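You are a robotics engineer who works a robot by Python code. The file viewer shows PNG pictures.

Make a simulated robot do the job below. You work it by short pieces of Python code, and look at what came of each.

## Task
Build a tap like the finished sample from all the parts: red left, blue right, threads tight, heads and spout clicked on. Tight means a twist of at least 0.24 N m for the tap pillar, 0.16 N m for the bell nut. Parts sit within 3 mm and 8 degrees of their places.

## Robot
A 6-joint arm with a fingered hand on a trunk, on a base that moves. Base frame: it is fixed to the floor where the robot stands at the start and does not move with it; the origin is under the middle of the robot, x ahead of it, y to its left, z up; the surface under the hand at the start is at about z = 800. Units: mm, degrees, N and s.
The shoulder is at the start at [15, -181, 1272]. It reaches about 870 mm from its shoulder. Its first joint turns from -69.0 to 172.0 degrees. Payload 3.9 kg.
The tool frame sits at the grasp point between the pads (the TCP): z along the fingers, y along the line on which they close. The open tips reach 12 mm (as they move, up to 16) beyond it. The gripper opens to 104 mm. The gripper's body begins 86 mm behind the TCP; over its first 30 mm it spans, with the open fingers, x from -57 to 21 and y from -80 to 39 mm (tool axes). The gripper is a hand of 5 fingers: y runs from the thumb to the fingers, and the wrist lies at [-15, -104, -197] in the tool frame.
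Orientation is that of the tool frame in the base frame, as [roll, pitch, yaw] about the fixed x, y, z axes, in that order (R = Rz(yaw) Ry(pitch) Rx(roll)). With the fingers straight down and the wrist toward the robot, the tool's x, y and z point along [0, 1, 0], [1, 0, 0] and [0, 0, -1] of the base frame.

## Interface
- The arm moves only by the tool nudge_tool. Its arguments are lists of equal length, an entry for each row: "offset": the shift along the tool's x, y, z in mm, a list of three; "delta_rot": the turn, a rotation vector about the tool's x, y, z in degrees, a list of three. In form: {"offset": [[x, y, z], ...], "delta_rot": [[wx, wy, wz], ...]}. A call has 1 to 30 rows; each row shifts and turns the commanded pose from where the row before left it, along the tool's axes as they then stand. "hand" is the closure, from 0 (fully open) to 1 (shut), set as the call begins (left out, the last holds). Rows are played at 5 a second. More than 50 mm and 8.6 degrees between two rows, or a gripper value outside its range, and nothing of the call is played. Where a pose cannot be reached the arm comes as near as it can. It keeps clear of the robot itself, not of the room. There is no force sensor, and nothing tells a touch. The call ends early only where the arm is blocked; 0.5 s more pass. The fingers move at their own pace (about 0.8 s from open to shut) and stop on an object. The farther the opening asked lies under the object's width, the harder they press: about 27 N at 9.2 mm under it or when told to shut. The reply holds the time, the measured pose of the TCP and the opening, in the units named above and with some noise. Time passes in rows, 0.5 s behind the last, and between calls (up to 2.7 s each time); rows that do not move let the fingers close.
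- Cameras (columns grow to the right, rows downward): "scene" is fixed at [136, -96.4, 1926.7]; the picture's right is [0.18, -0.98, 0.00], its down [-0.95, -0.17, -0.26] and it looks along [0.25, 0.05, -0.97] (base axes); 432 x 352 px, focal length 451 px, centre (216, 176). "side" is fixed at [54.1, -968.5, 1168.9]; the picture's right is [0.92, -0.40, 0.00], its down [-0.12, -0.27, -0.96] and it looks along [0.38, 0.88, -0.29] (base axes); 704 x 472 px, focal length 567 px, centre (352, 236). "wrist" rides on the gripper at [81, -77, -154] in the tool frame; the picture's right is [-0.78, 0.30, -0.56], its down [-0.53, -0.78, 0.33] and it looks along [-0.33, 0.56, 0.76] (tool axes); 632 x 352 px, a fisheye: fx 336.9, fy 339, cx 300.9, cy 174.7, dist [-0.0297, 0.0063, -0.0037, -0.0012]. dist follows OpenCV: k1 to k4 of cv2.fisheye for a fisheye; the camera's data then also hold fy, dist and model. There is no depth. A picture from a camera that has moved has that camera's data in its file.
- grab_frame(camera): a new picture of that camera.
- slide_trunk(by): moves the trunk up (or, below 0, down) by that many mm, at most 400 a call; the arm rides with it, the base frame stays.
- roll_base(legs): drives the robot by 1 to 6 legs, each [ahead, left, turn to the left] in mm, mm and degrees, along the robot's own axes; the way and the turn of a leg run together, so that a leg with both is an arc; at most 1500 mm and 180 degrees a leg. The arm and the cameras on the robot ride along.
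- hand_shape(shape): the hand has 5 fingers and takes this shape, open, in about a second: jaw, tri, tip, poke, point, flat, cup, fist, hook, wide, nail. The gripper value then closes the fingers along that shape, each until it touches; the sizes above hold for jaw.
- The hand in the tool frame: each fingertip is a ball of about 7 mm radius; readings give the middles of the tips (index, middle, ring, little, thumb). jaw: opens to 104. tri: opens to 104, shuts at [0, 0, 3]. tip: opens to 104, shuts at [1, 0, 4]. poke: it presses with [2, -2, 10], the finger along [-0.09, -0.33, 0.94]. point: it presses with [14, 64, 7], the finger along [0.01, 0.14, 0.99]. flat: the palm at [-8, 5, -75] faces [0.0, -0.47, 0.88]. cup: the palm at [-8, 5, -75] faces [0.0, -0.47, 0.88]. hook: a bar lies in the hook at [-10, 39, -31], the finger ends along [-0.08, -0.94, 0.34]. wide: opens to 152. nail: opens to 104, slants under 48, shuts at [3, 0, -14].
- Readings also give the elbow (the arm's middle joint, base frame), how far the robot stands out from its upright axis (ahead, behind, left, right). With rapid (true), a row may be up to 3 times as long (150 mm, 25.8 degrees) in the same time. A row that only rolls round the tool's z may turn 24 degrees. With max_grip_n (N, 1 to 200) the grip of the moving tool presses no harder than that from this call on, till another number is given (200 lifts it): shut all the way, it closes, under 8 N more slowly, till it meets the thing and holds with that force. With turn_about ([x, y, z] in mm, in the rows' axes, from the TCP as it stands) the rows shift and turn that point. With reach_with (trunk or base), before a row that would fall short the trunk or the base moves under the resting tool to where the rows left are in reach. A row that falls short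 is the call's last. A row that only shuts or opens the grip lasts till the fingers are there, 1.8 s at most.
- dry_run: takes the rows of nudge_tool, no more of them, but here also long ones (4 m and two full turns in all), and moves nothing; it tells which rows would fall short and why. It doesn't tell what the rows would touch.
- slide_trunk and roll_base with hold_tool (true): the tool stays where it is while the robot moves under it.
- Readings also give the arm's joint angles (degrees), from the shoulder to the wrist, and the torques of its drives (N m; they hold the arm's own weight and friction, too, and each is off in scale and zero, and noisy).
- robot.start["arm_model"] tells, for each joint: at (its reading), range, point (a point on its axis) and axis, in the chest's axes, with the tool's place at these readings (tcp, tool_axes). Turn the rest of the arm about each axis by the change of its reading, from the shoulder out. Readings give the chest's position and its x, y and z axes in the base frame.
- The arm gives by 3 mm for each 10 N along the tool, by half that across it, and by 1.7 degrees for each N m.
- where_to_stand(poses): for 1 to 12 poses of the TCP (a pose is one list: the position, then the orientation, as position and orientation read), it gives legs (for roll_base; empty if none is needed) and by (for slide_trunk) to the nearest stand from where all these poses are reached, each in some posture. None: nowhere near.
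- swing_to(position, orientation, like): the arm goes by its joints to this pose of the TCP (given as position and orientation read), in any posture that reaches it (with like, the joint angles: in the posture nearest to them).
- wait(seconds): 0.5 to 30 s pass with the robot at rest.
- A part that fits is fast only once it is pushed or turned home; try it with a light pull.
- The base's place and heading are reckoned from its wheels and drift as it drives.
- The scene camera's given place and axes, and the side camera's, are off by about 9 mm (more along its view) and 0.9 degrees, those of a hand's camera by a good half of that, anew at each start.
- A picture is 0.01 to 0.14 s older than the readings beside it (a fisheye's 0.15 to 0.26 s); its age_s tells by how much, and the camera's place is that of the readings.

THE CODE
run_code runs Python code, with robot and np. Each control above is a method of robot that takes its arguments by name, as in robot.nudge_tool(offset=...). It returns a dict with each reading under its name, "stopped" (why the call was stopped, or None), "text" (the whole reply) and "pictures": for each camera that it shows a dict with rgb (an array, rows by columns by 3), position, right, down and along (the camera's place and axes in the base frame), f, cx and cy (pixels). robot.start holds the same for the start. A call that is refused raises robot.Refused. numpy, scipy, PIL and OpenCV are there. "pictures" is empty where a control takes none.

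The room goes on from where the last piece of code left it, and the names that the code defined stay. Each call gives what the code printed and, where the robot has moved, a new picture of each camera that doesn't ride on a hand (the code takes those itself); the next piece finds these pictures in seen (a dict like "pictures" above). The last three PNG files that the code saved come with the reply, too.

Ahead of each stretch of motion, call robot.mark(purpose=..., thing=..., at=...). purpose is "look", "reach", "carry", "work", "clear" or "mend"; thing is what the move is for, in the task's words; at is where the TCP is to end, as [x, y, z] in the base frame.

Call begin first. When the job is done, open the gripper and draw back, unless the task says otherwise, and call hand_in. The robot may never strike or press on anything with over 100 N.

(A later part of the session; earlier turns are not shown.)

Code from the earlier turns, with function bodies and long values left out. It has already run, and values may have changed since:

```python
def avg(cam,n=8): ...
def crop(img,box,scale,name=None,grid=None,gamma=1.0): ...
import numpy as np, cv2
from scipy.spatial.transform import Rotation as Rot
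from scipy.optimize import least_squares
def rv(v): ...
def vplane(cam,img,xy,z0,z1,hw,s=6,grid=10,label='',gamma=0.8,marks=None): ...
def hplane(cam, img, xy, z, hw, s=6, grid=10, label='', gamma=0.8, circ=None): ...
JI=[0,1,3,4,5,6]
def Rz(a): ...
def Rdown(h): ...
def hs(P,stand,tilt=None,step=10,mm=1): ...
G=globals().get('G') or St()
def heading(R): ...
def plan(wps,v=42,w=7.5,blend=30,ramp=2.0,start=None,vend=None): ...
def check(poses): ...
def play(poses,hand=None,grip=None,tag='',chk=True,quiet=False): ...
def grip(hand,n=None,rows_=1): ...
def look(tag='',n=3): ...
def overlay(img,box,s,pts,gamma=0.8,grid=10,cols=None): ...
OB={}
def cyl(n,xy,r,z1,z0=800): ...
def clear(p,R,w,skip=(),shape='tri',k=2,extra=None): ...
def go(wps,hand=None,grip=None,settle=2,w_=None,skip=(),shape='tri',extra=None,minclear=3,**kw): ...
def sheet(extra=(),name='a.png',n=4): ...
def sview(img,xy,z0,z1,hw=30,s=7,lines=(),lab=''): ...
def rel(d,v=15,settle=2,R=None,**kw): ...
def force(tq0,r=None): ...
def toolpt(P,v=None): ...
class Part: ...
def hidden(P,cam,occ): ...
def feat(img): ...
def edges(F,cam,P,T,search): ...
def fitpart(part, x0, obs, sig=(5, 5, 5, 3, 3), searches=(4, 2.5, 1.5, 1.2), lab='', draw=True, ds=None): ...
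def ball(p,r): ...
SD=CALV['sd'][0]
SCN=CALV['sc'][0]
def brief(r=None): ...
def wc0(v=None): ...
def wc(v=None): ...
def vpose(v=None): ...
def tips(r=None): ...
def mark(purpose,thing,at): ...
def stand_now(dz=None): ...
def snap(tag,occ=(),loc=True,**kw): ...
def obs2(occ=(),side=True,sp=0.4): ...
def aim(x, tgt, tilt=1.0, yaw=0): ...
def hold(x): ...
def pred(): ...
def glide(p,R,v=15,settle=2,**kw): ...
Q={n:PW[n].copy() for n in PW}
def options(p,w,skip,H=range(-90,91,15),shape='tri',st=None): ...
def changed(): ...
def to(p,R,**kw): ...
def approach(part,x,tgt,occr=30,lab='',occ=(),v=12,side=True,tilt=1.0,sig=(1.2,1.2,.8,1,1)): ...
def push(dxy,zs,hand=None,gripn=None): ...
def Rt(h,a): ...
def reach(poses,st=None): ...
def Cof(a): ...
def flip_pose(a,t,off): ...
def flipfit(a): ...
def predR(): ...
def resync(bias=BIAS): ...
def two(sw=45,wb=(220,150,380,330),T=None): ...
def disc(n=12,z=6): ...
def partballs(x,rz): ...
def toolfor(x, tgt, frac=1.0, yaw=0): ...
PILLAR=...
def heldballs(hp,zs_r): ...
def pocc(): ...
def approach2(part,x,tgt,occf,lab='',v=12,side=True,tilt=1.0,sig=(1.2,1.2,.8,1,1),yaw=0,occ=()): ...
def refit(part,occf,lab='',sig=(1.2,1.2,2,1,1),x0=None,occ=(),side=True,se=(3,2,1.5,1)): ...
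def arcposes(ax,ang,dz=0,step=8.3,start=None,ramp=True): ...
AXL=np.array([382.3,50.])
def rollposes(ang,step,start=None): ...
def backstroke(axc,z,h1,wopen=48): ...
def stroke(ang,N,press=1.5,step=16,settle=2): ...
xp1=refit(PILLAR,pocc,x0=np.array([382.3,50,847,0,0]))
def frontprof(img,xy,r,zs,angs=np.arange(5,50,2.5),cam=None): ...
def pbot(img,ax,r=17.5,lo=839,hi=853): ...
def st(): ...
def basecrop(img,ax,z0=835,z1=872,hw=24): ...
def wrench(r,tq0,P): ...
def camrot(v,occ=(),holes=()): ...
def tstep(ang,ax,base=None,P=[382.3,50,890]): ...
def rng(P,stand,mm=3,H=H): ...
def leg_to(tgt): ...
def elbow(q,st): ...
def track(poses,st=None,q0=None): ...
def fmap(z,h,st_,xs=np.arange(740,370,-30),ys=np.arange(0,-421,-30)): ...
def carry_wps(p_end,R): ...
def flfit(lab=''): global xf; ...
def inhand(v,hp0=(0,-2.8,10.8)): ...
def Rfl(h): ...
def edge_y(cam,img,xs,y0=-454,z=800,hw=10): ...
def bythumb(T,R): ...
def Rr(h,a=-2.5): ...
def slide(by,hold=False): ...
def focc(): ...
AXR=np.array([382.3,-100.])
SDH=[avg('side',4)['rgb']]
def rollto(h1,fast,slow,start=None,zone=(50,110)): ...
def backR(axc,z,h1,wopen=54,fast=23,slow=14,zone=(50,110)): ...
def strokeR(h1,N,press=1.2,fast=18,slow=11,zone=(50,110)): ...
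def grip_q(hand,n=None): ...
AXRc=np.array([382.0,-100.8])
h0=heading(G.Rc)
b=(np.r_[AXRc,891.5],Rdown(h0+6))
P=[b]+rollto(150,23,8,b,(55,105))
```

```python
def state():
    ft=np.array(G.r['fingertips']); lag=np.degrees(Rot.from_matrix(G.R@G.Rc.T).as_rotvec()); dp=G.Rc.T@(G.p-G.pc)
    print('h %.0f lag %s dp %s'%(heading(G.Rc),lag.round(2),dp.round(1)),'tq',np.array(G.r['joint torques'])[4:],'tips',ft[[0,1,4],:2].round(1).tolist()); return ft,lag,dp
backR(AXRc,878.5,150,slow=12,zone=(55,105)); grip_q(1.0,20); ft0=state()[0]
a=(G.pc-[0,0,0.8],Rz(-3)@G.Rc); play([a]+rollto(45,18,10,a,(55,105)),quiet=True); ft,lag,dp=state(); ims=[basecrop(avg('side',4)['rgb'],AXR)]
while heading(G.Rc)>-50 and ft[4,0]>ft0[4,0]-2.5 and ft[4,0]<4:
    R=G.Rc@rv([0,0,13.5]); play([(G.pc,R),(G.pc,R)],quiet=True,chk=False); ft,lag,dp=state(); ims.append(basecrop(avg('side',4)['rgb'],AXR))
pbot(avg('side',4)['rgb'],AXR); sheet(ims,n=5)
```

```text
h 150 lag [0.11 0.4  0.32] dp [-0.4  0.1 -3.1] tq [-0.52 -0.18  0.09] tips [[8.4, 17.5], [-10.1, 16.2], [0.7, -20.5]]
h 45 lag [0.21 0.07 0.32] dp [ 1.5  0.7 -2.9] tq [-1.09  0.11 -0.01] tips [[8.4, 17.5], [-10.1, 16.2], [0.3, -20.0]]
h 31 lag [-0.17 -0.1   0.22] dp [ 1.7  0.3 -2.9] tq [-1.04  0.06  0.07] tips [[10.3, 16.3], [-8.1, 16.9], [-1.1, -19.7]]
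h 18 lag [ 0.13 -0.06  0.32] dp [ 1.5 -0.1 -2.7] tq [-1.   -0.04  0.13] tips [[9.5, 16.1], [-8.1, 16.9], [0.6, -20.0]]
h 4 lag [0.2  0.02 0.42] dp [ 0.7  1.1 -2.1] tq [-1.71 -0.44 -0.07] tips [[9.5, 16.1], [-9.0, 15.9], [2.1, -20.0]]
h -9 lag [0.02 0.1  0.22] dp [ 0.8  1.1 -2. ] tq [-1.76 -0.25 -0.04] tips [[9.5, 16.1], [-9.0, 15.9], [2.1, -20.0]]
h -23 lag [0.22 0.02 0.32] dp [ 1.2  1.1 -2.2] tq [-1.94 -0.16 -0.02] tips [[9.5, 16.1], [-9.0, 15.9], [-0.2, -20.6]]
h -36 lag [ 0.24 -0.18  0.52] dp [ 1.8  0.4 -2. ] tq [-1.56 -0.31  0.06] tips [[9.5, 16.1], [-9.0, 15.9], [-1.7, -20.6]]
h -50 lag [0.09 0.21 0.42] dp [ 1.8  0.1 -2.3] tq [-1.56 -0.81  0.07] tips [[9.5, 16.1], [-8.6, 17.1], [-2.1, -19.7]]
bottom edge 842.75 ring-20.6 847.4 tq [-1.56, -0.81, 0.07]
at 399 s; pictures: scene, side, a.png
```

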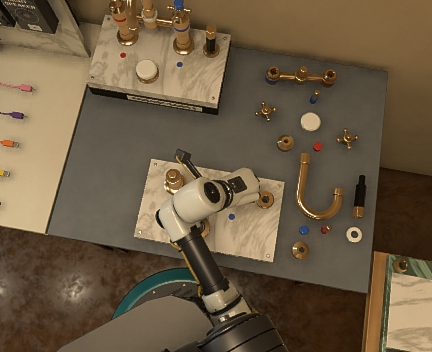

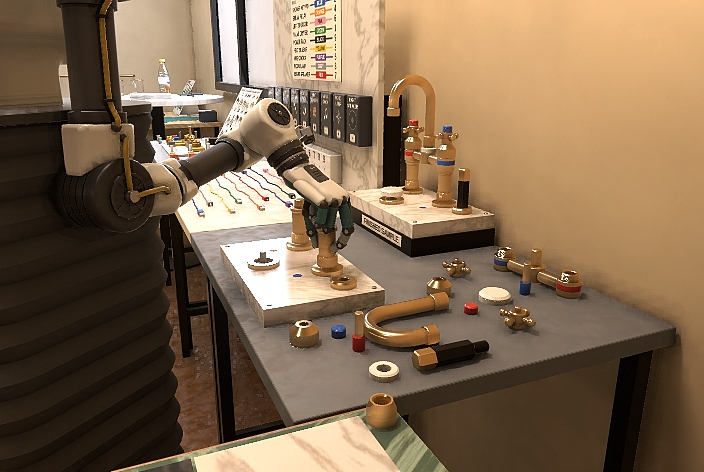

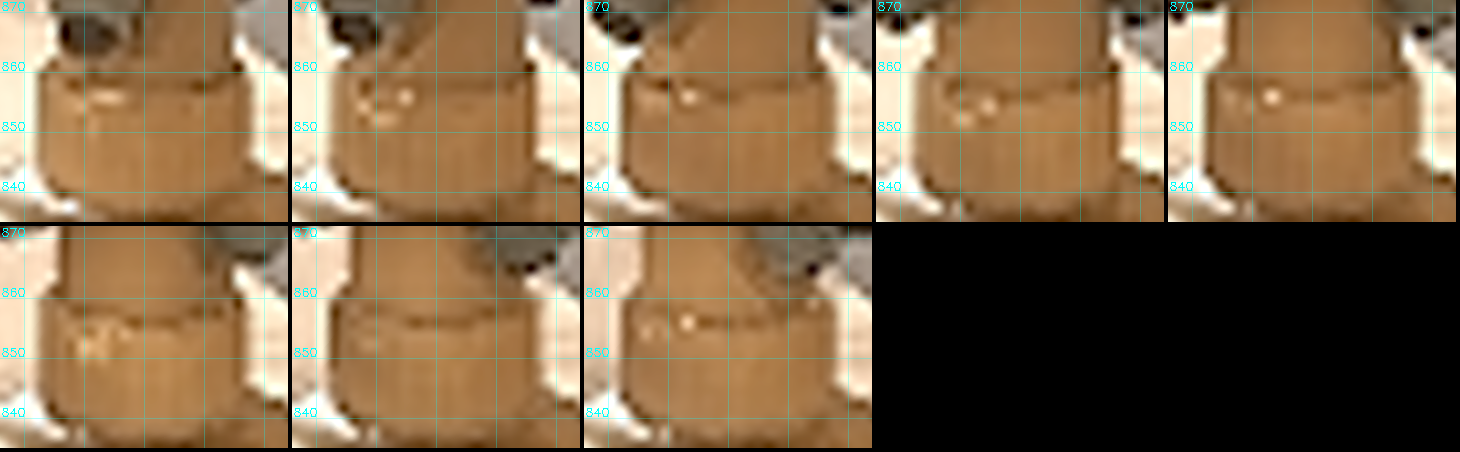

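```python
backR(AXRc-[0.5,0.3],878.5,45,wopen=48); state(); grip_q(1.0,24); ft0,lag0,dp0=state(); ims=[basecrop(avg('side',4)['rgb'],AXR)]; ft=ft0; dp=dp0
while heading(G.Rc)>-50 and ft[4,0]>ft0[4,0]-4 and ft[4,0]<4 and abs(dp[0]-dp0[0])<2.5:
    R=G.Rc@rv([0,0,8]); play([(G.pc,R),(G.pc,R)],quiet=True,chk=False); ft,lag,dp=state(); ims.append(basecrop(avg('side',4)['rgb'],AXR))
pbot(avg('side',4)['rgb'],AXR); sheet(ims,n=5)
```

```text
h 45 lag [ 0.35 -0.07  0.22] dp [-0.5  1.9 -1.3] tq [-0.99  0.55  0.11] tips [[9.2, 30.8], [-8.4, 31.9], [0.3, -32.6]]
h 45 lag [ 0.28 -0.14  0.22] dp [-0.5  2.1 -1.4] tq [-1.17  0.65  0.05] tips [[9.6, 17.5], [-9.2, 17.3], [-0.4, -19.4]]
h 37 lag [-0.04  0.22  0.32] dp [ 0.4  2.  -1.7] tq [-1.12  0.02  0.18] tips [[8.3, 15.5], [-7.6, 17.4], [-1.8, -19.3]]
h 29 lag [ 0.05 -0.09  0.52] dp [ 1.4  2.1 -2. ] tq [-1.13 -0.11  0.21] tips [[8.3, 15.5], [-6.9, 19.0], [-2.6, -19.6]]
h 21 lag [ 0.26 -0.11  0.72] dp [ 1.9  2.1 -2. ] tq [-1.27  0.13  0.33] tips [[8.3, 15.5], [-8.6, 17.9], [-2.6, -19.6]]
h 13 lag [ 0.17 -0.27  1.02] dp [-0.  -0.  -2.7] tq [-1.21  0.4   0.37] tips [[9.6, 16.3], [-8.1, 16.7], [-2.6, -19.6]]
h 5 lag [ 0.01 -0.1   0.82] dp [ 0.2  1.2 -1.9] tq [-0.76  0.49  0.51] tips [[9.1, 16.7], [-7.8, 15.6], [-2.6, -19.6]]
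h -3 lag [-0.21 -0.19  0.92] dp [-0.   1.1 -1.9] tq [-0.57  0.92  0.71] tips [[9.1, 16.7], [-8.7, 15.3], [-3.0, -19.0]]
h -11 lag [-0.18  0.14  0.82] dp [-3.7  1.1 -2.6] tq [0.39 1.63 0.69] tips [[9.5, 17.1], [-8.6, 14.2], [-4.3, -18.3]]
bottom edge 842.75 ring-20.6 841.65 tq [0.39, 1.63, 0.69]
at 410 s; pictures: scene, side, a.png
```

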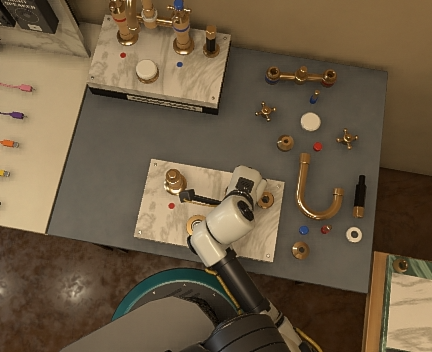

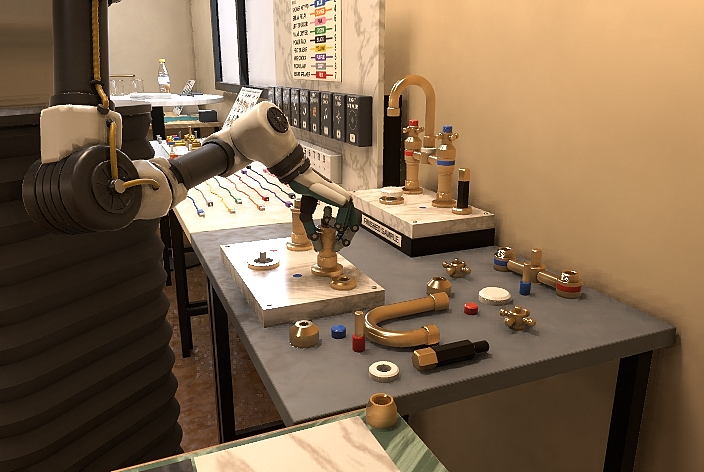

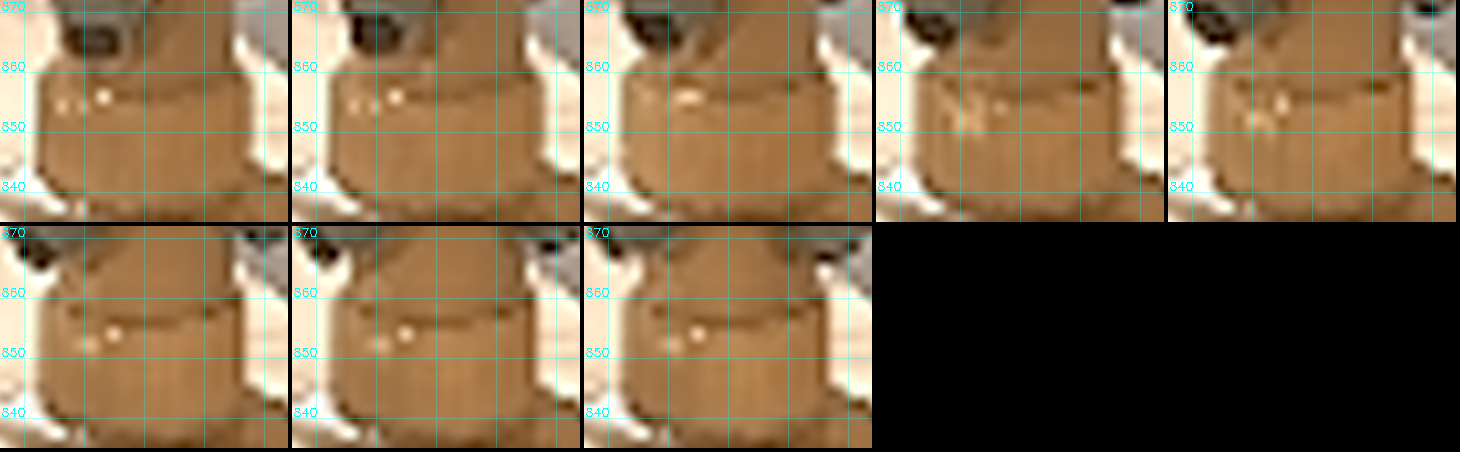

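```python
grip_q(1-52/104); state()
cyl('pil2',AXR,17.5,926); OB.pop('studR',None); G.fixed+= [ball([382.3,-100,z],22) for z in (860,885,910)]
print(hs((382.3,50,880),stand_now(),step=5),hs((382.3,50,950),stand_now(),step=5),hs((382.3,-100,945),stand_now(),step=5))
m,q=reach([((382.3,50,880),Rdown(h)) for h in range(130,-21,-15)]); print(np.c_[range(130,-21,-15),m,q[:,JI]].round(0))
```

```text
h -11 lag [0.06 0.29 0.32] dp [ 1.7  0.5 -2.3] tq [-1.38  0.38  0.12] tips [[8.3, 33.5], [-8.8, 33.7], [0.0, -34.3]]
[(40, 140)] [(40, 135)] [(-60, 30), (125, 160)]
[[ 130.   11.   10.   18.   99.   57. -104.  -77.]
 [ 115.   21.    5.   20.  105.   56.  -94.  -64.]
 [ 100.   26.   -0.   20.  110.   51.  -86.  -51.]
 [  85.   22.   -4.   18.  114.   41.  -79.  -38.]
 [  70.   17.   -7.   13.  117.   29.  -75.  -25.]
 [  55.   10.   -9.    6.  118.   15.  -73.  -14.]
 [  40.    3.   -9.   -1.  117.    1.  -71.   -2.]
 [  25.   -4.   -9.   -8.  115.  -14.  -69.   10.]
 [  10.   -9.   -8.  -13.  111.  -28.  -69.   25.]
 [  -5.  -12.   -6.  -16.  107.  -40.  -71.   40.]
 [ -20.  -13.   -3.  -18.  102.  -49.  -77.   56.]]
at 411 s; pictures: scene, side
```

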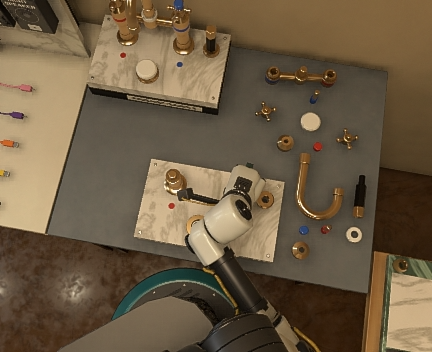

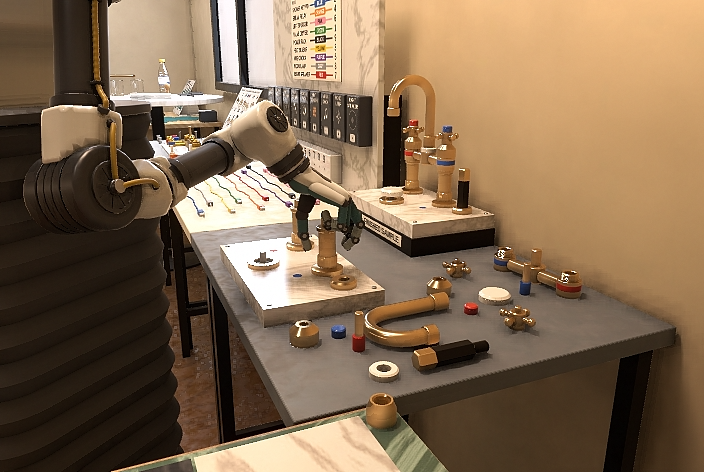

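```python
Rg=Rdown(112); pg=np.r_[AXL,881]-Rg@[1.3,0,0]-[0.7,1,2]
wps=[(G.pc+[0,0,66],G.Rc),(np.array([392,-40,948.]),Rdown(28)),(pg+[2,0,68],Rdown(100)),(pg,Rg)]
P=plan(wps,w=8.2,blend=22); t=track(P); print(t[:,-1].round(0),t[:,1].max())
mark('reach','left tap pillar, to check that it is tight',pg)
go(wps,w=8.2,blend=22,minclear=2,settle=3,w_=52,skip=())
snap('pl'); G.ims=[]; xp1=fitpart(PILLAR,[382.3,50,842,0,0],obs2(),sig=(1.5,1.5,1,.3,.3),searches=(3,2,1.5,1),lab='pil1'); print(toolpt(np.r_[xp1[:2],877]).round(1)); state()
sheet(n=3)
```

```text
[11. 12. 12. 11. 11. 11. 11. 11. 11. 12. 13. 15. 16. 18. 21. 24. 23. 23. 23.] 30.651615080600546
clear [(0.2, 'pil1'), (1.1, 'pil2'), (26.0, 'fl1')] 19
Traceback (most recent call last):
  File "code165", line 5, in <module>
    go(wps,w=8.2,blend=22,minclear=2,settle=3,w_=52,skip=())
    ~~^^^^^^^^^^^^^^^^^^^^^^^^^^^^^^^^^^^^^^^^^^^^^^^^^^^^^^
  File "code39", line 5, in go
    if pc[0][0]<minclear: raise RuntimeError('too close')
                          ^^^^^^^^^^^^^^^^^^^^^^^^^^^^^^^
RuntimeError: too close
at 411 s; pictures: none, as the robot has not moved
```

```python
for n,ax in (('pil1',AXL),('pil2',AXR)): cyl(n,ax,17.5,912); cyl(n+'.s',ax,9.5,926.5)
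print([clear(p,R,52,(),'tri',1)[0][0] for p,R in P])
go(wps,w=8.2,blend=22,minclear=0,settle=3,w_=52,skip=())
snap('pl'); G.ims=[]; xp1=fitpart(PILLAR,[382.3,50,842,0,0],obs2(),sig=(1.5,1.5,1,.3,.3),searches=(3,2,1.5,1),lab='pil1'); print(toolpt(np.r_[xp1[:2],877]).round(1)); state()
sheet(n=3)
```

```text
[7.9, 9.1, 20.4, 22.6, 25.1, 28.6, 33.1, 37.7, 38.3, 26.7, 16.7, 10.4, 9.4, 9.3, 12.3, 18.2, 8.8, 7.9, 1.8]
clear [(1.8, 'pil1'), (3.3, 'pil2'), (8.1, 'pil1.s')] 19
t 416.6 p [382.9  50.3 880.8] h 112.2 z-ax [-0.003, -0.001, -1.0] w 52.8 | p-cmd [0.1 0.8 1.8] rot [-0.08  0.19  0.22] | 
locate d [-1.42  1.48 -1.29  0.04  0.06 -0.09] n 144 e 0.19 sd [0.33 0.34 0.23]
tool W [382.89  50.23 879.44] -cmd [0.1 0.7 0.4]
pil1 pose [382.3   49.79 842.21  -0.08  -0.18] sd [0.15 0.26 0.31 0.18 0.14] n [227, 263]
[ 0.7 -0.2  2.4]
h 112 lag [-0.08  0.19  0.22] dp [-0.4  0.8 -1.8] tq [0.   0.43 0.16] tips [[8.3, 33.5], [-8.8, 33.7], [0.0, -34.3]]
at 417 s; pictures: scene, side, a.png
```

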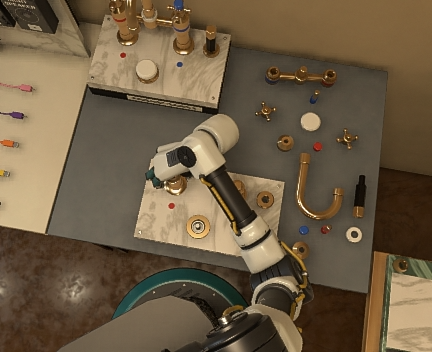

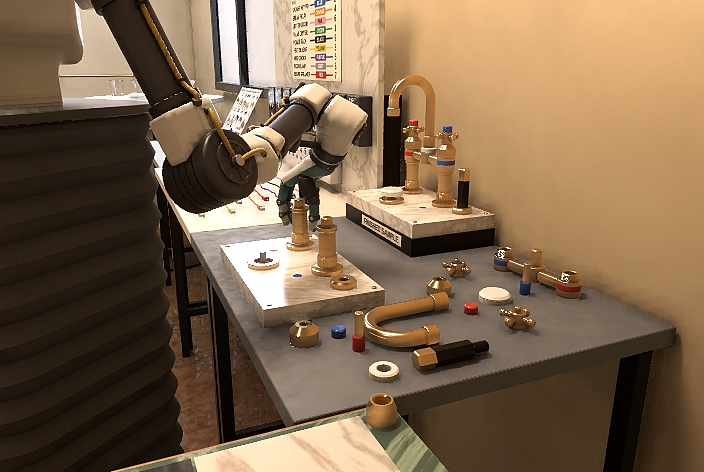

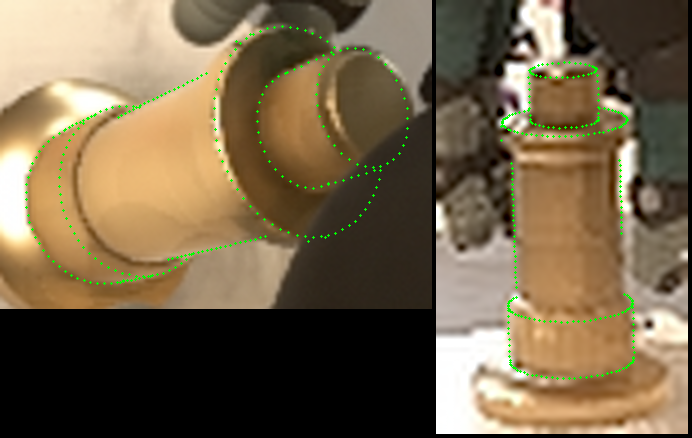

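```python
mark('work','tighten the left tap pillar',G.pc)
grip_q(1.0,24); ft0,lag0,dp0=state(); ims=[basecrop(avg('side',4)['rgb'],AXL)]; ft=ft0; dp=dp0; lag=lag0; n=0
while heading(G.Rc)>60 and ft[4,0]>ft0[4,0]-4.5 and ft[4,0]<3.5 and abs(dp[0]-dp0[0])<3.2 and n<2:
    R=G.Rc@rv([0,0,7]); play([(G.pc,R),(G.pc,R)],quiet=True,chk=False); ft,lag,dp=state(); ims.append(basecrop(avg('side',4)['rgb'],AXL))
    if lag[2]-lag0[2]>0.6: n+=1
sheet(ims,n=5)
```

```text
h 112 lag [0.11 0.26 0.12] dp [-0.6  1.4 -0.8] tq [-0.54  0.02  0.1 ] tips [[8.9, 16.2], [-9.4, 16.5], [-0.2, -18.7]]
h 105 lag [-0.19 -0.05  0.42] dp [ 1.4  1.5 -1.1] tq [-0.93  0.89  0.09] tips [[9.1, 15.5], [-8.8, 16.9], [-2.7, -19.0]]
h 98 lag [-0.07  0.49  0.72] dp [ 2.1  1.4 -1.1] tq [-0.95  0.91  0.16] tips [[9.9, 15.0], [-7.8, 18.2], [-3.6, -18.4]]
h 91 lag [0.19 0.4  0.92] dp [ 1.7  1.1 -1.1] tq [-0.94  1.01  0.28] tips [[11.2, 16.0], [-6.8, 18.3], [-5.1, -18.8]]
at 421 s; pictures: scene, side, a.png
```

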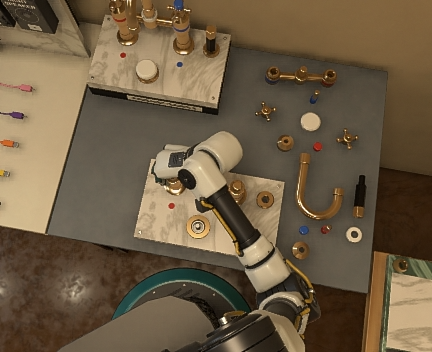

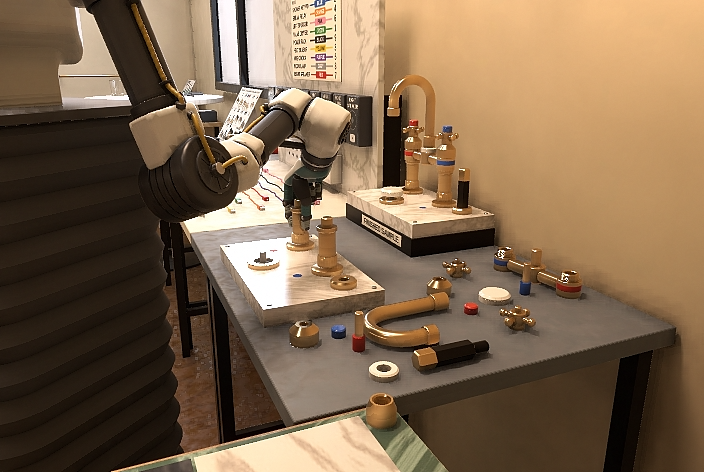

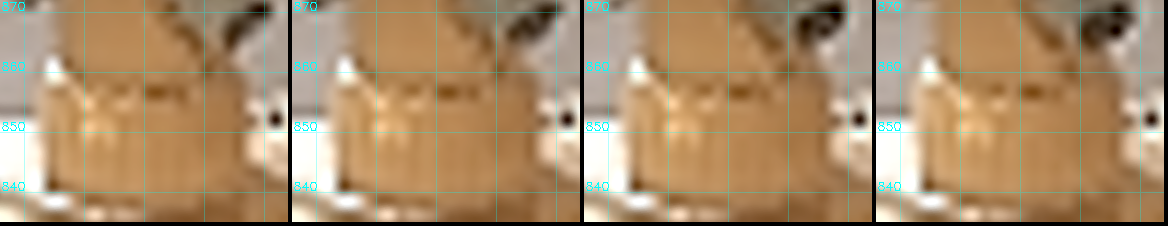

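```python
grip_q(1-52/104); state()
v=[v for v in G.views if v['tag']=='pil2'][0]; c=wc(v); s=avg('side',6); sc=avg('scene',6)
sheet([vplane(c,v['rgb'],Q['brC'],780,880,40,6),hplane(c,v['rgb'],Q['brC'],828,100,4,grid=10),sview(s['rgb'],Q['brC'],790,875,95,5),sview(s['rgb'],(742,175),865,1165,90,2)],n=2)
```

```text
h 91 lag [0.09 0.4  0.32] dp [ 0.5  2.  -2.3] tq [-0.32  0.52  0.12] tips [[9.1, 32.6], [-7.9, 33.0], [-0.3, -33.8]]
at 423 s; pictures: scene, side, a.png
```

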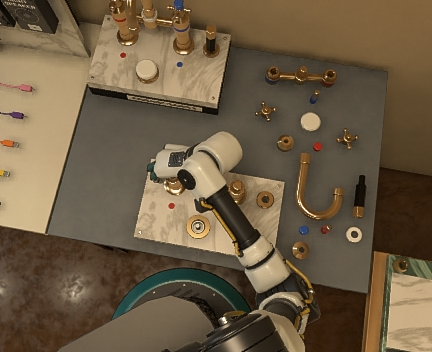

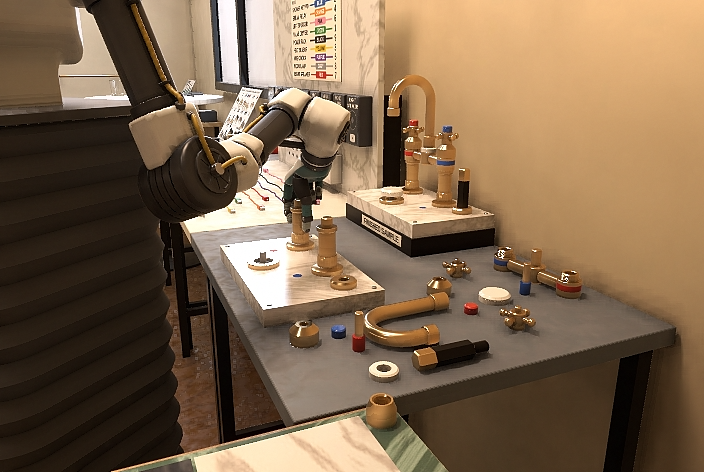

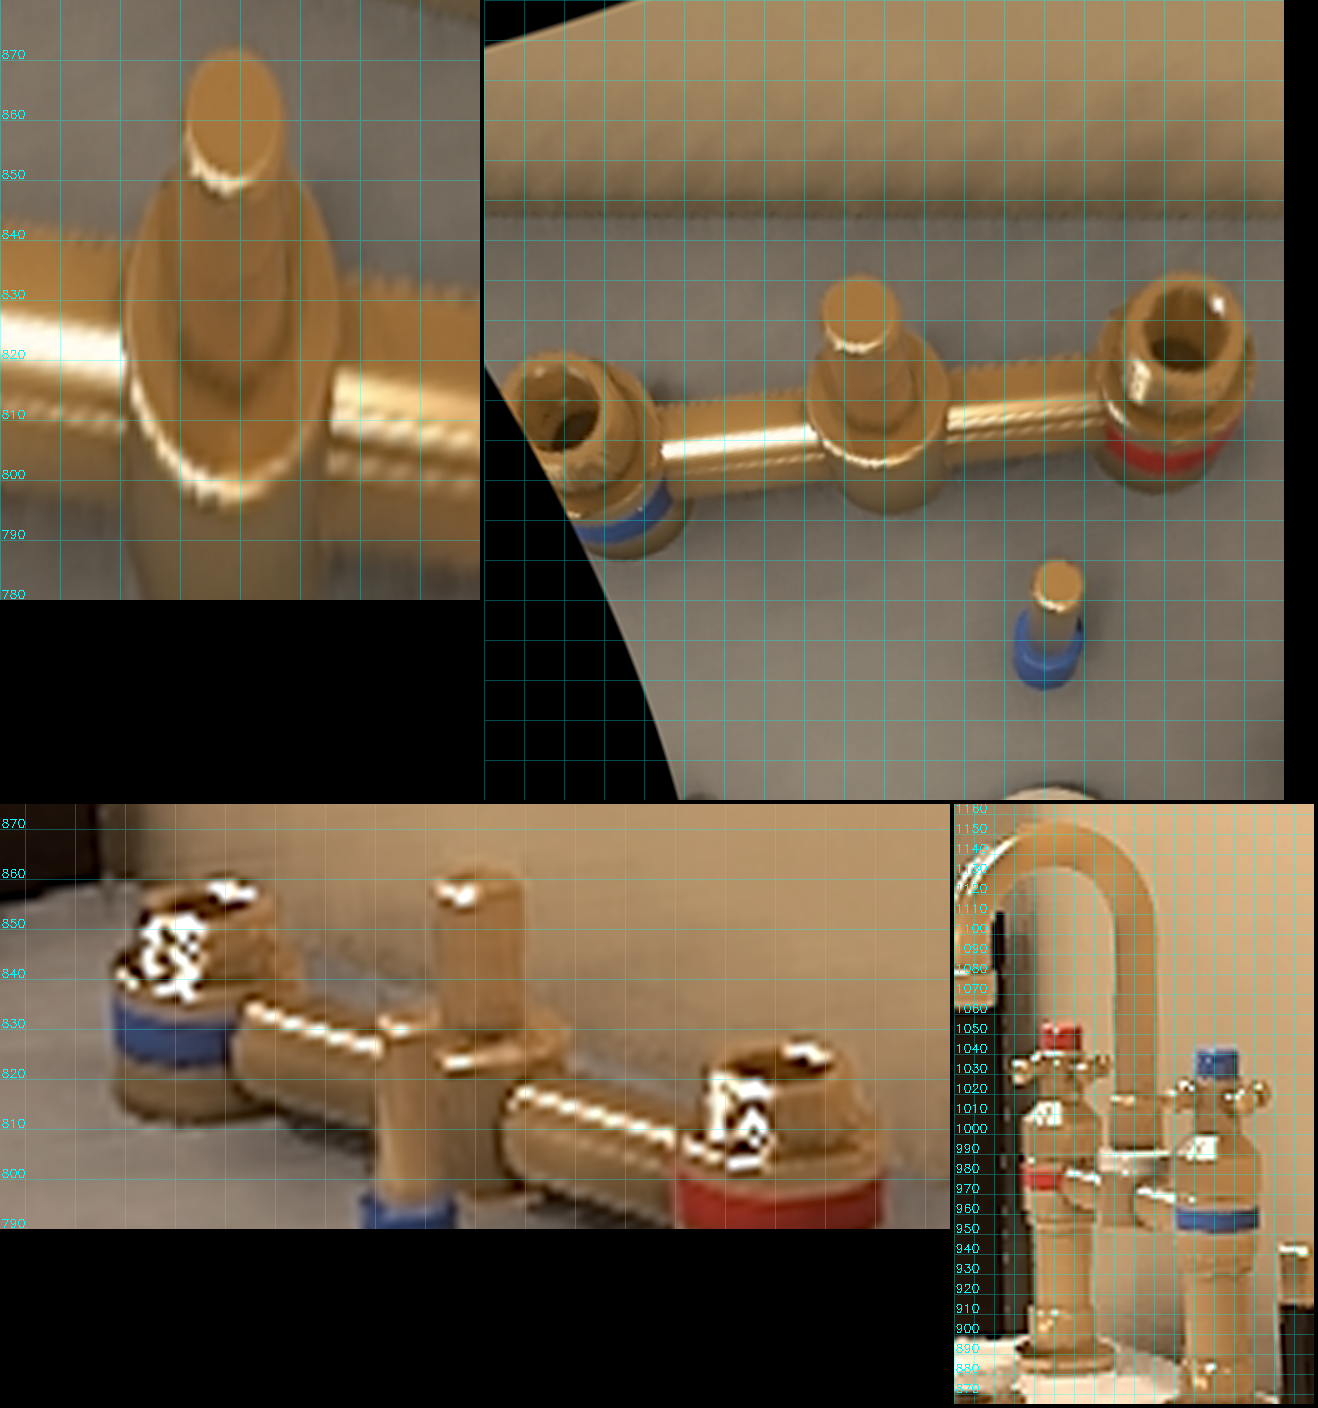

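```python
BREND=Part([(9.9,0),(18.5,0),(19,.5),(19,25.3),(18.3,26),(14.5,26),(14.5,39),(13.6,40),(9.7,40),(9.7,18),(0,18),(0,15),(9.9,15)],circ=[(18.9,.2),(18.7,25.7),(14.1,39.6),(9.7,40),(19,12.5),(19,21.5)][:4],sil=[((19,1),(19,25)),((14.5,27),(14.5,39))])
BRMID=Part([(0,1),(17.3,1),(17.3,27.2),(16.5,28),(8.7,28),(8.7,58),(7.8,59),(0,59)],circ=[(17,27.7),(8.3,58.6)],sil=[((8.7,30),(8.7,57)),((17.3,3),(17.3,26))])
def R6(x): return rv([x[3],x[4],0])@Rz(x[5])
# bridge frame: +y from blue end to red end
BRIDGE=[(BREND,np.array([0,75,0.])),(BREND,np.array([0,-75,0.])),(BRMID,np.zeros(3))]
BRBAR=np.array([[0,s*y,14,11] for s in (1,-1) for y in np.arange(20,58,4.)])
def fitmulti(M,x0,obs,sig=(5,5,5,3,3,3),searches=(4,2.5,1.5,1.2),lab='',balls=BRBAR,ds=700):
    x0=np.array(x0,float); x=x0.copy(); Fs=[feat(o[1]) for o in obs]; sig=np.array(sig,float)
    for se in searches:
        MM=[]; R=R6(x)
        for (cam,img,occ,sp),F in zip(obs,Fs):
            Ls=[];Ts=[]
            for k,(part,off) in enumerate(M):
                L,T=part.samples((cam.pos-x[:3])@R-off); L=L+off
                oth=[(p2,np.r_[x[:3]+R@o2,x[3:5]]) for j,(p2,o2) in enumerate(M) if j!=k]
                bb=[] if balls is None else [np.c_[x[:3]+balls[:,:3]@R.T,balls[:,3]]]
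                v=~hidden(x[:3]+L@R.T,cam,list(occ)+oth+bb); Ls.append(L[v]); Ts.append(T[v])
            L=np.concatenate(Ls); T=np.concatenate(Ts)
            if len(L)==0: MM.append(None); continue
            E,n,w,ok=edges(F,cam,x[:3]+L@R.T,T@R.T,max(1.0,se*cam.f/np.linalg.norm(cam.pos-x[:3]))); MM.append((cam,L[ok],E[ok],n[ok],w[ok]/sp,L))
        def f(y):
            R=R6(y); r=np.concatenate([((m[0].proj(y[:3]+m[1]@R.T)-m[2])*m[3]).sum(1)*m[4] for m in MM if m is not None]); r=np.sign(r)*np.sqrt(np.log1p(r*r))
            return np.r_[r*0.35,(y-x0)/sig]
        s=least_squares(f,x); x=s.x
    print(lab,'pose',x.round(2),'sd',np.sqrt(np.diag(np.linalg.inv(s.jac.T@s.jac))).round(2),'n',[0 if m is None else len(m[1]) for m in MM])
    for m,o in zip(MM,obs):
        if m is None: continue
        uv=m[0].proj(x[:3]+m[5]@R6(x).T); lo=np.maximum(uv.min(0)-8,0).astype(int); hi=np.minimum(uv.max(0)+9,o[1].shape[1::-1]).astype(int)
        if (hi-lo).min()>4: G.ims.append(overlay(o[1],(lo[0],lo[1],hi[0],hi[1]),max(2,int(ds/(hi-lo).max())),[uv],grid=None))
    return x
CART=Part([(0,0),(8,0),(8.7,.7),(8.7,21.3),(8,22),(5.7,22),(5.7,53.7),(5,54.5),(0,54.5)],circ=[(8.5,.3),(8.4,21.7),(5.4,54.2)],sil=[((8.7,1),(8.7,21)),((5.7,23),(5.7,53))])
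G.ims=[]; xcB=fitpart(CART,[681.8,-261.4,800,0,0],[(c,v['rgb'],[],0.4),(SD,s['rgb'],[],0.45)],sig=(3,3,.5,.2,.2),lab='cartB')
xb=fitmulti(BRIDGE,[738.2,-218,800,0,0,187.3],[(c,v['rgb'],[],0.4),(SD,s['rgb'],[(CART,xcB)],0.45),(SCN,sc['rgb'],[],0.5)],sig=(3,3,.5,.2,.2,2))
sheet(n=3)
for dz in (30,0,-20): print(dz,hs((738,-218,842),stand_now(dz),step=5))
for z in (950,976): print(z,hs((382.3,-25,z),stand_now(),step=5))
```

```text
cartB pose [ 683.13 -260.31  799.78    0.02   -0.01] sd [0.31 0.16 0.32 0.18 0.19] n [110, 119]
 pose [ 738.94 -217.58  799.56    0.07    0.08  187.17] sd [0.18 0.11 0.18 0.12 0.18 0.11] n [440, 523, 552]
30 [(-20, 10)]
0 [(-40, 25)]
-20 [(-45, 30)]
950 [(5, 145)]
976 [(5, 145)]
at 423 s; pictures: a.png
```

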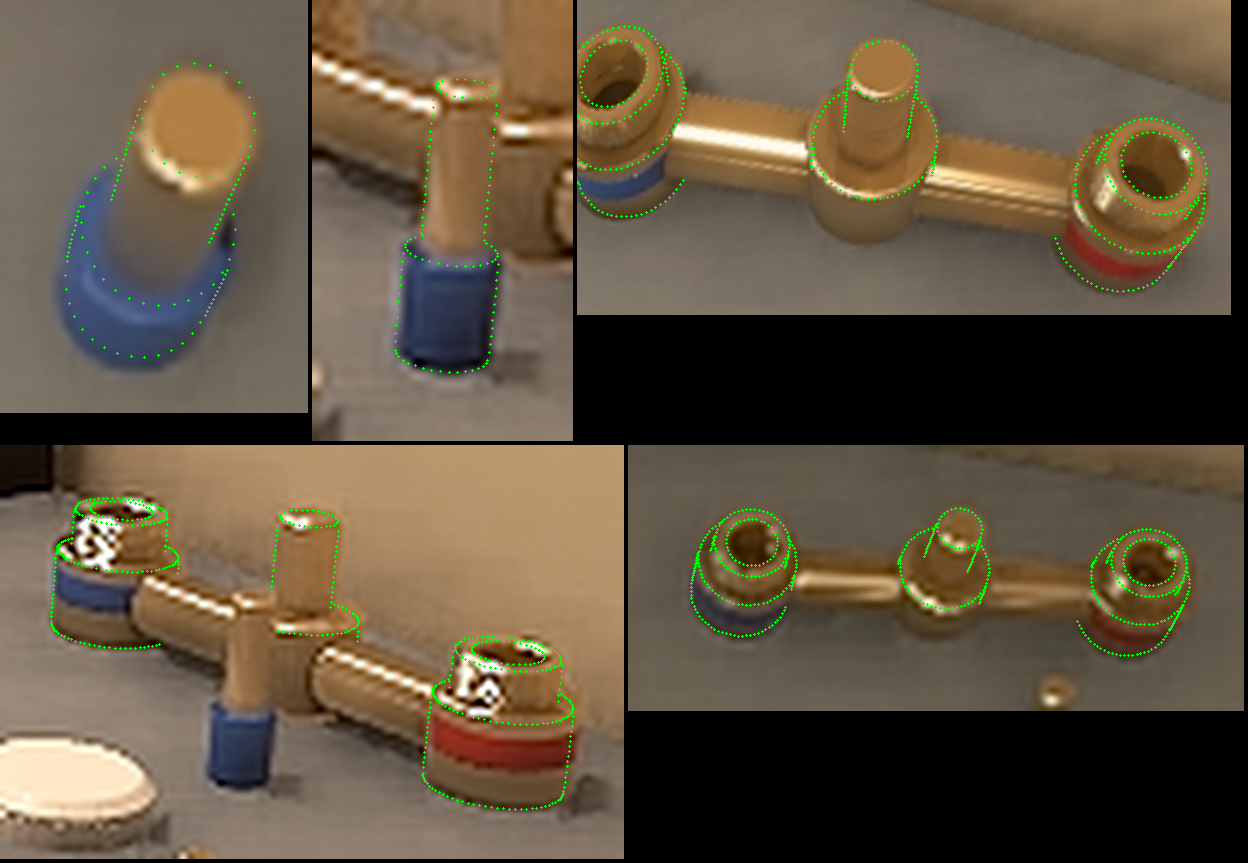

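```python
Rg=Rdown(-38); pg=np.r_[xb[:2],843.5]
wps=[(G.pc+[0,0,66],G.Rc),(np.array([520,-50,960.]),Rdown(40)),(np.array([660,-170,965.]),Rdown(-20)),(pg+[0,0,122]-[-1,2,1.5],Rg)]
P=plan(wps,w=8.2,blend=35); t=track(P); print(t[:,-1].round(0),t[:,1].max())
mark('reach','bridge',pg)
go(wps,w=8.2,blend=35,minclear=0,settle=0,hand=1-40/104,w_=52)
slide(-85)
snap('br',loc=False); G.ims=[]
xb=fitmulti(BRIDGE,xb,obs2([(CART,xcB)],side=False),sig=(4,4,.5,.2,.2,2),lab='bridge'); print(toolpt(xb[:3]+[0,0,40]).round(1))
sheet([crop(G.v['rgb'],(0,0,632,352),1)],n=2)
```

```text
[25. 25. 23. 23. 24. 25. 27. 29. 31. 31. 32. 32. 33. 34. 36. 37. 35. 20. 13.] 43.7631481881536
clear [(2.9, 'pil1'), (8.3, 'pil1.s'), (11.3, 'wall')] 19
t 427.4 p [ 741.8 -216.3  966.5] h -37.8 z-ax [0.001, -0.001, -1.0] w 39.3 | p-cmd [1.9 3.2 2.5] rot [-0.06 -0.08  0.22] | 
t 429.1 p [ 742.8 -216.3  883. ] h -37.8 z-ax [0.0, -0.0, -1.0] w 39.3 | p-cmd [2.9 3.3 4. ] rot [-0.   -0.    0.22] | 
dz -13.3
tool W [ 742.11 -215.51  882.71] -cmd [2.2 4.1 3.7]
bridge pose [ 738.08 -217.66  799.79   -0.07    0.06  186.57] sd [0.12 0.18 0.3  0.15 0.17 0.08] n [491]
[-4.1 -1.8 42.9]
at 429 s; pictures: scene, side, a.png
```

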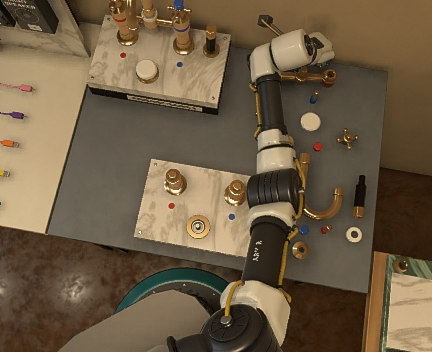

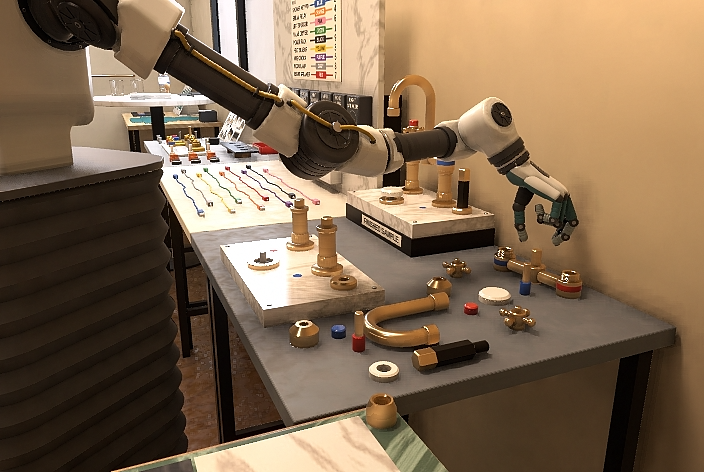

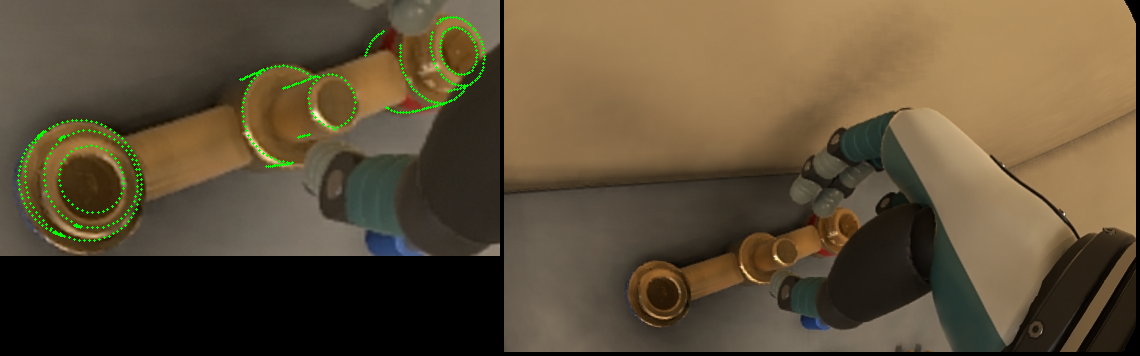

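```python
d=toolpt(xb[:3]+[0,0,40])-[0,1,3.5]
go([(G.pc+G.Rc@(d*[1,1,0.35]),G.Rc),(G.pc+G.Rc@d,G.Rc)],skip=('brC',),v=20,blend=10,settle=2,w_=40,hand=1-34/104)
snap('br',loc=False); G.ims=[]
xb=fitmulti(BRIDGE,xb,obs2([(CART,xcB)],side=False),sig=(3,3,.5,.2,.2,1),searches=(3,2,1.5,1),lab='bridge'); d=toolpt(xb[:3]+[0,0,40])-[0,1,3.5]; print(d.round(1))
if np.hypot(*d[:2])>1.5: rel(G.Rc@(d*[.8,.8,0]),settle=1)
grip(1.0,22); print(G.r['fingertips'])
snap('br',loc=False); xb=fitmulti(BRIDGE,xb,obs2([(CART,xcB)],side=False),sig=(3,3,.5,1,1,2),searches=(3,2,1.5,1),lab='bridge'); print(toolpt(xb[:3]+[0,0,40]).round(1))
sheet([crop(G.v['rgb'],(200,130,400,340),2)],n=2)
```

```text
clear [(7.4, 'bridge.bar'), (14.0, 'wall'), (15.4, 'brR')] 5
t 431.2 p [ 734.6 -218.8  841.8] h -37.8 z-ax [0.0, -0.0, -1.0] w 34.2 | p-cmd [-0.5  2.3  2.2] rot [-0.   -0.    0.22] | 
tool W [ 734.56 -219.47  841.87] -cmd [-0.6  1.6  2.3]
bridge pose [ 736.94 -218.69  800.67   -0.03    0.08  186.98] sd [0.14 0.17 0.27 0.14 0.17 0.08] n [407]
[ 2.1  0.4 -2.3]
t 431.7 p [ 735.  -218.2  843. ] h -37.8 z-ax [-0.001, 0.001, -1.0] w 34.2 | p-cmd [-1.4  1.7  3.4] rot [0.06 0.08 0.22] | 
t 433.6 p [ 735.7 -219.1  843.6] h -37.9 z-ax [-0.0, 0.0, -1.0] w 9.6 | p-cmd [-0.7  0.9  4. ] rot [0.   0.   0.12] | 
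[[8.9, 12.5, 3.7], [-9.1, 9.8, 3.6], [-24.2, -6.4, -61.6], [-35.3, -7.1, -66.9], [-0.2, -12.0, 2.9]]
tool W [ 737.42 -218.54  842.39] -cmd [1.  1.5 2.8]
bridge pose [ 738.27 -218.8   800.73   -0.75    0.22  186.94] sd [0.22 0.16 0.25 0.19 0.28 0.12] n [357]
[0.3 0.8 1.7]
at 434 s; pictures: scene, side, a.png
```

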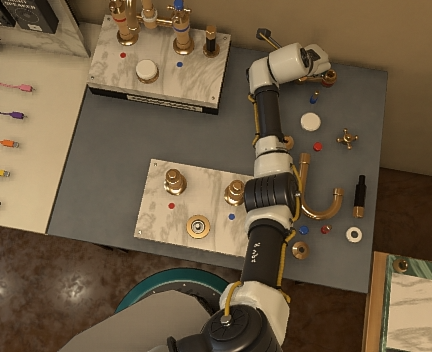

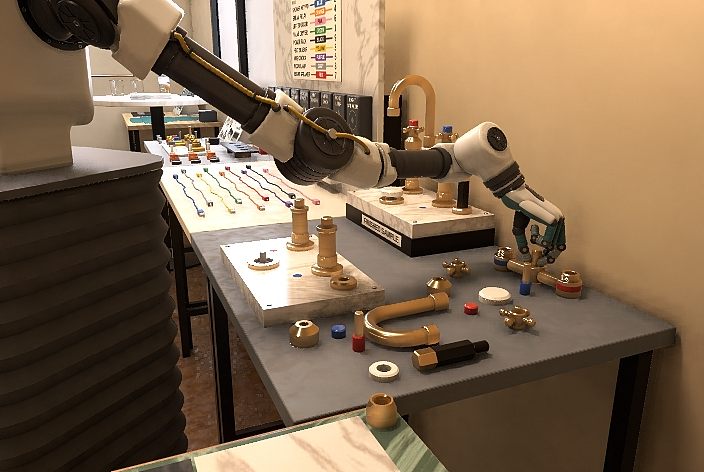

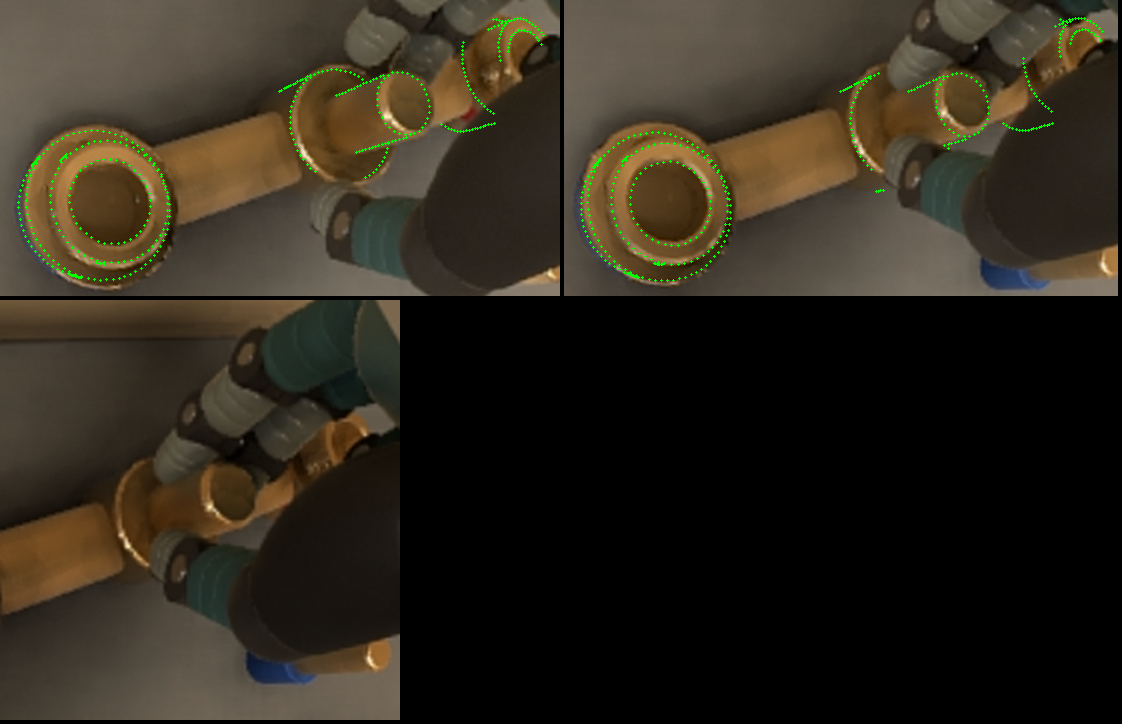

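```python
def hold6(x):
    p,R=vpose(); G.hp=R.T@(x[:3]-p); G.hR=R.T@R6(x); G.ha=G.hR[:,2]; print('in hand',G.hp.round(2),G.ha.round(3),'yaw',round(np.degrees(np.arctan2(G.hR[1,1],G.hR[0,1])),2))
def to6(P,R):
    a=R[:,2]; t=np.cross([0,0,1],a); s=np.linalg.norm(t); w=t/max(s,1e-9)*np.degrees(np.arctan2(s,a[2])); Y=rv(w).T@R
    return np.r_[P,w[:2],np.degrees(np.arctan2(Y[1,0],Y[0,0]))]
def pred6(): p,R=vpose(); return to6(p+R@G.hp,R@G.hR)
hold6(xb); tq=np.array(G.r['joint torques'])
mark('carry','bridge onto the two pillars',[382,-25,954])
rel([0,0,14],v=7,settle=2); print('weight',force(tq).round(1))
snap('br',loc=False); G.ims=[]; xb=fitmulti(BRIDGE,pred6(),obs2([(CART,xcB)]),sig=(3,3,3,3,3,3),searches=(4,3,2,1.5,1),lab='bridge'); hold6(xb); print(G.r['fingertips'])
sheet(n=2)
```

```text
in hand [ 0.41  0.83 41.67] [ 0.01 -0.01 -1.  ] yaw 135.24
t 435.0 p [ 736.  -216.8  854.8] h -37.8 z-ax [-0.002, -0.0, -1.0] w 7.9 | p-cmd [-0.4  3.2  1.2] rot [-0.02  0.14  0.22] | 
weight [-0.6  2.  -4.9]
tool W [ 736.93 -215.91  854.3 ] -cmd [0.5 4.1 0.7]
bridge pose [ 737.45 -214.83  813.35    1.41    0.6  -172.04] sd [0.19 0.13 0.16 0.13 0.28 0.1 ] n [358, 459]
in hand [ 1.27 -0.14 40.95] [-0.01  0.02 -1.  ] yaw 134.21
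[[9.9, 14.0, 5.5], [-10.2, 6.9, 2.2], [-24.9, -4.1, -65.5], [-36.7, -6.1, -71.3], [-0.1, -10.0, 2.5]]
at 435 s; pictures: scene, side, a.png
```

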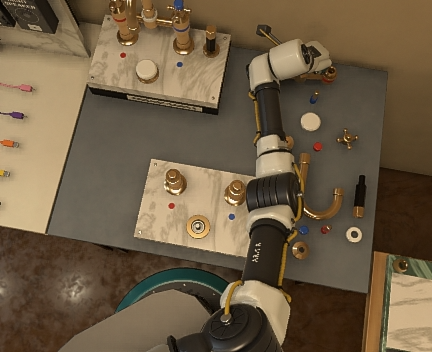

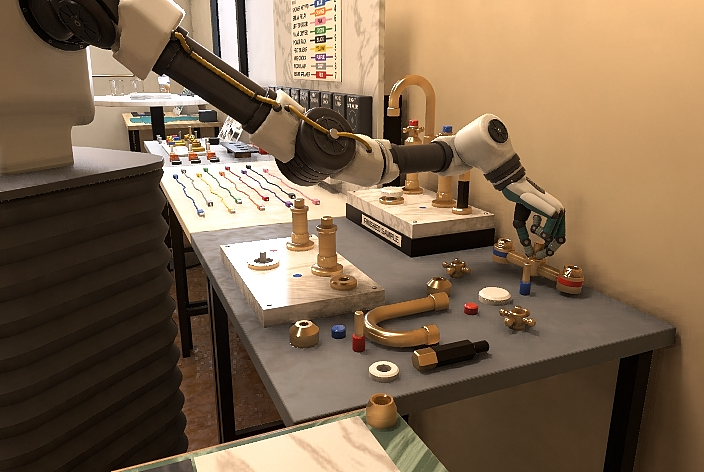

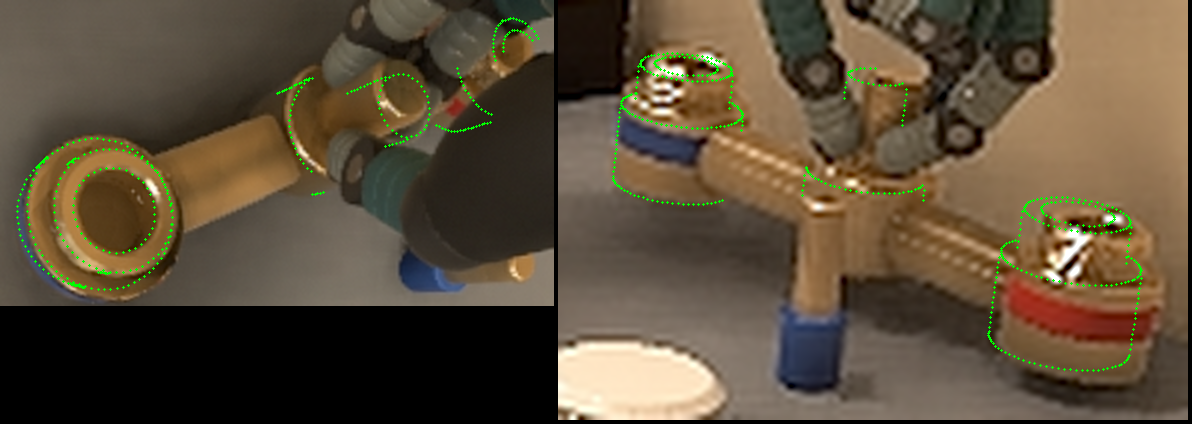

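```python
G.ims=[]
for x0 in ([741,-216,812,4,3,188],[740,-217,812,3,6,189]):
    x=fitmulti(BRIDGE,x0,obs2([(CART,xcB)]),sig=(3,3,3,3,4,3),searches=(4,3,2,1.5,1),lab='bridge'); hold6(x)
sheet(n=2)
```

```text
bridge pose [ 738.86 -217.05  812.37    2.66    4.42  188.24] sd [0.21 0.13 0.16 0.13 0.28 0.11] n [322, 468]
in hand [ 0.39  2.34 41.93] [ 0.01  0.09 -1.  ] yaw 134.03
bridge pose [ 738.73 -216.79  812.07    2.38    6.64  188.6 ] sd [0.22 0.14 0.16 0.13 0.3  0.13] n [309, 473]
in hand [ 0.51  2.09 42.22] [ 0.04  0.11 -0.99] yaw 133.74
at 435 s; pictures: a.png
```

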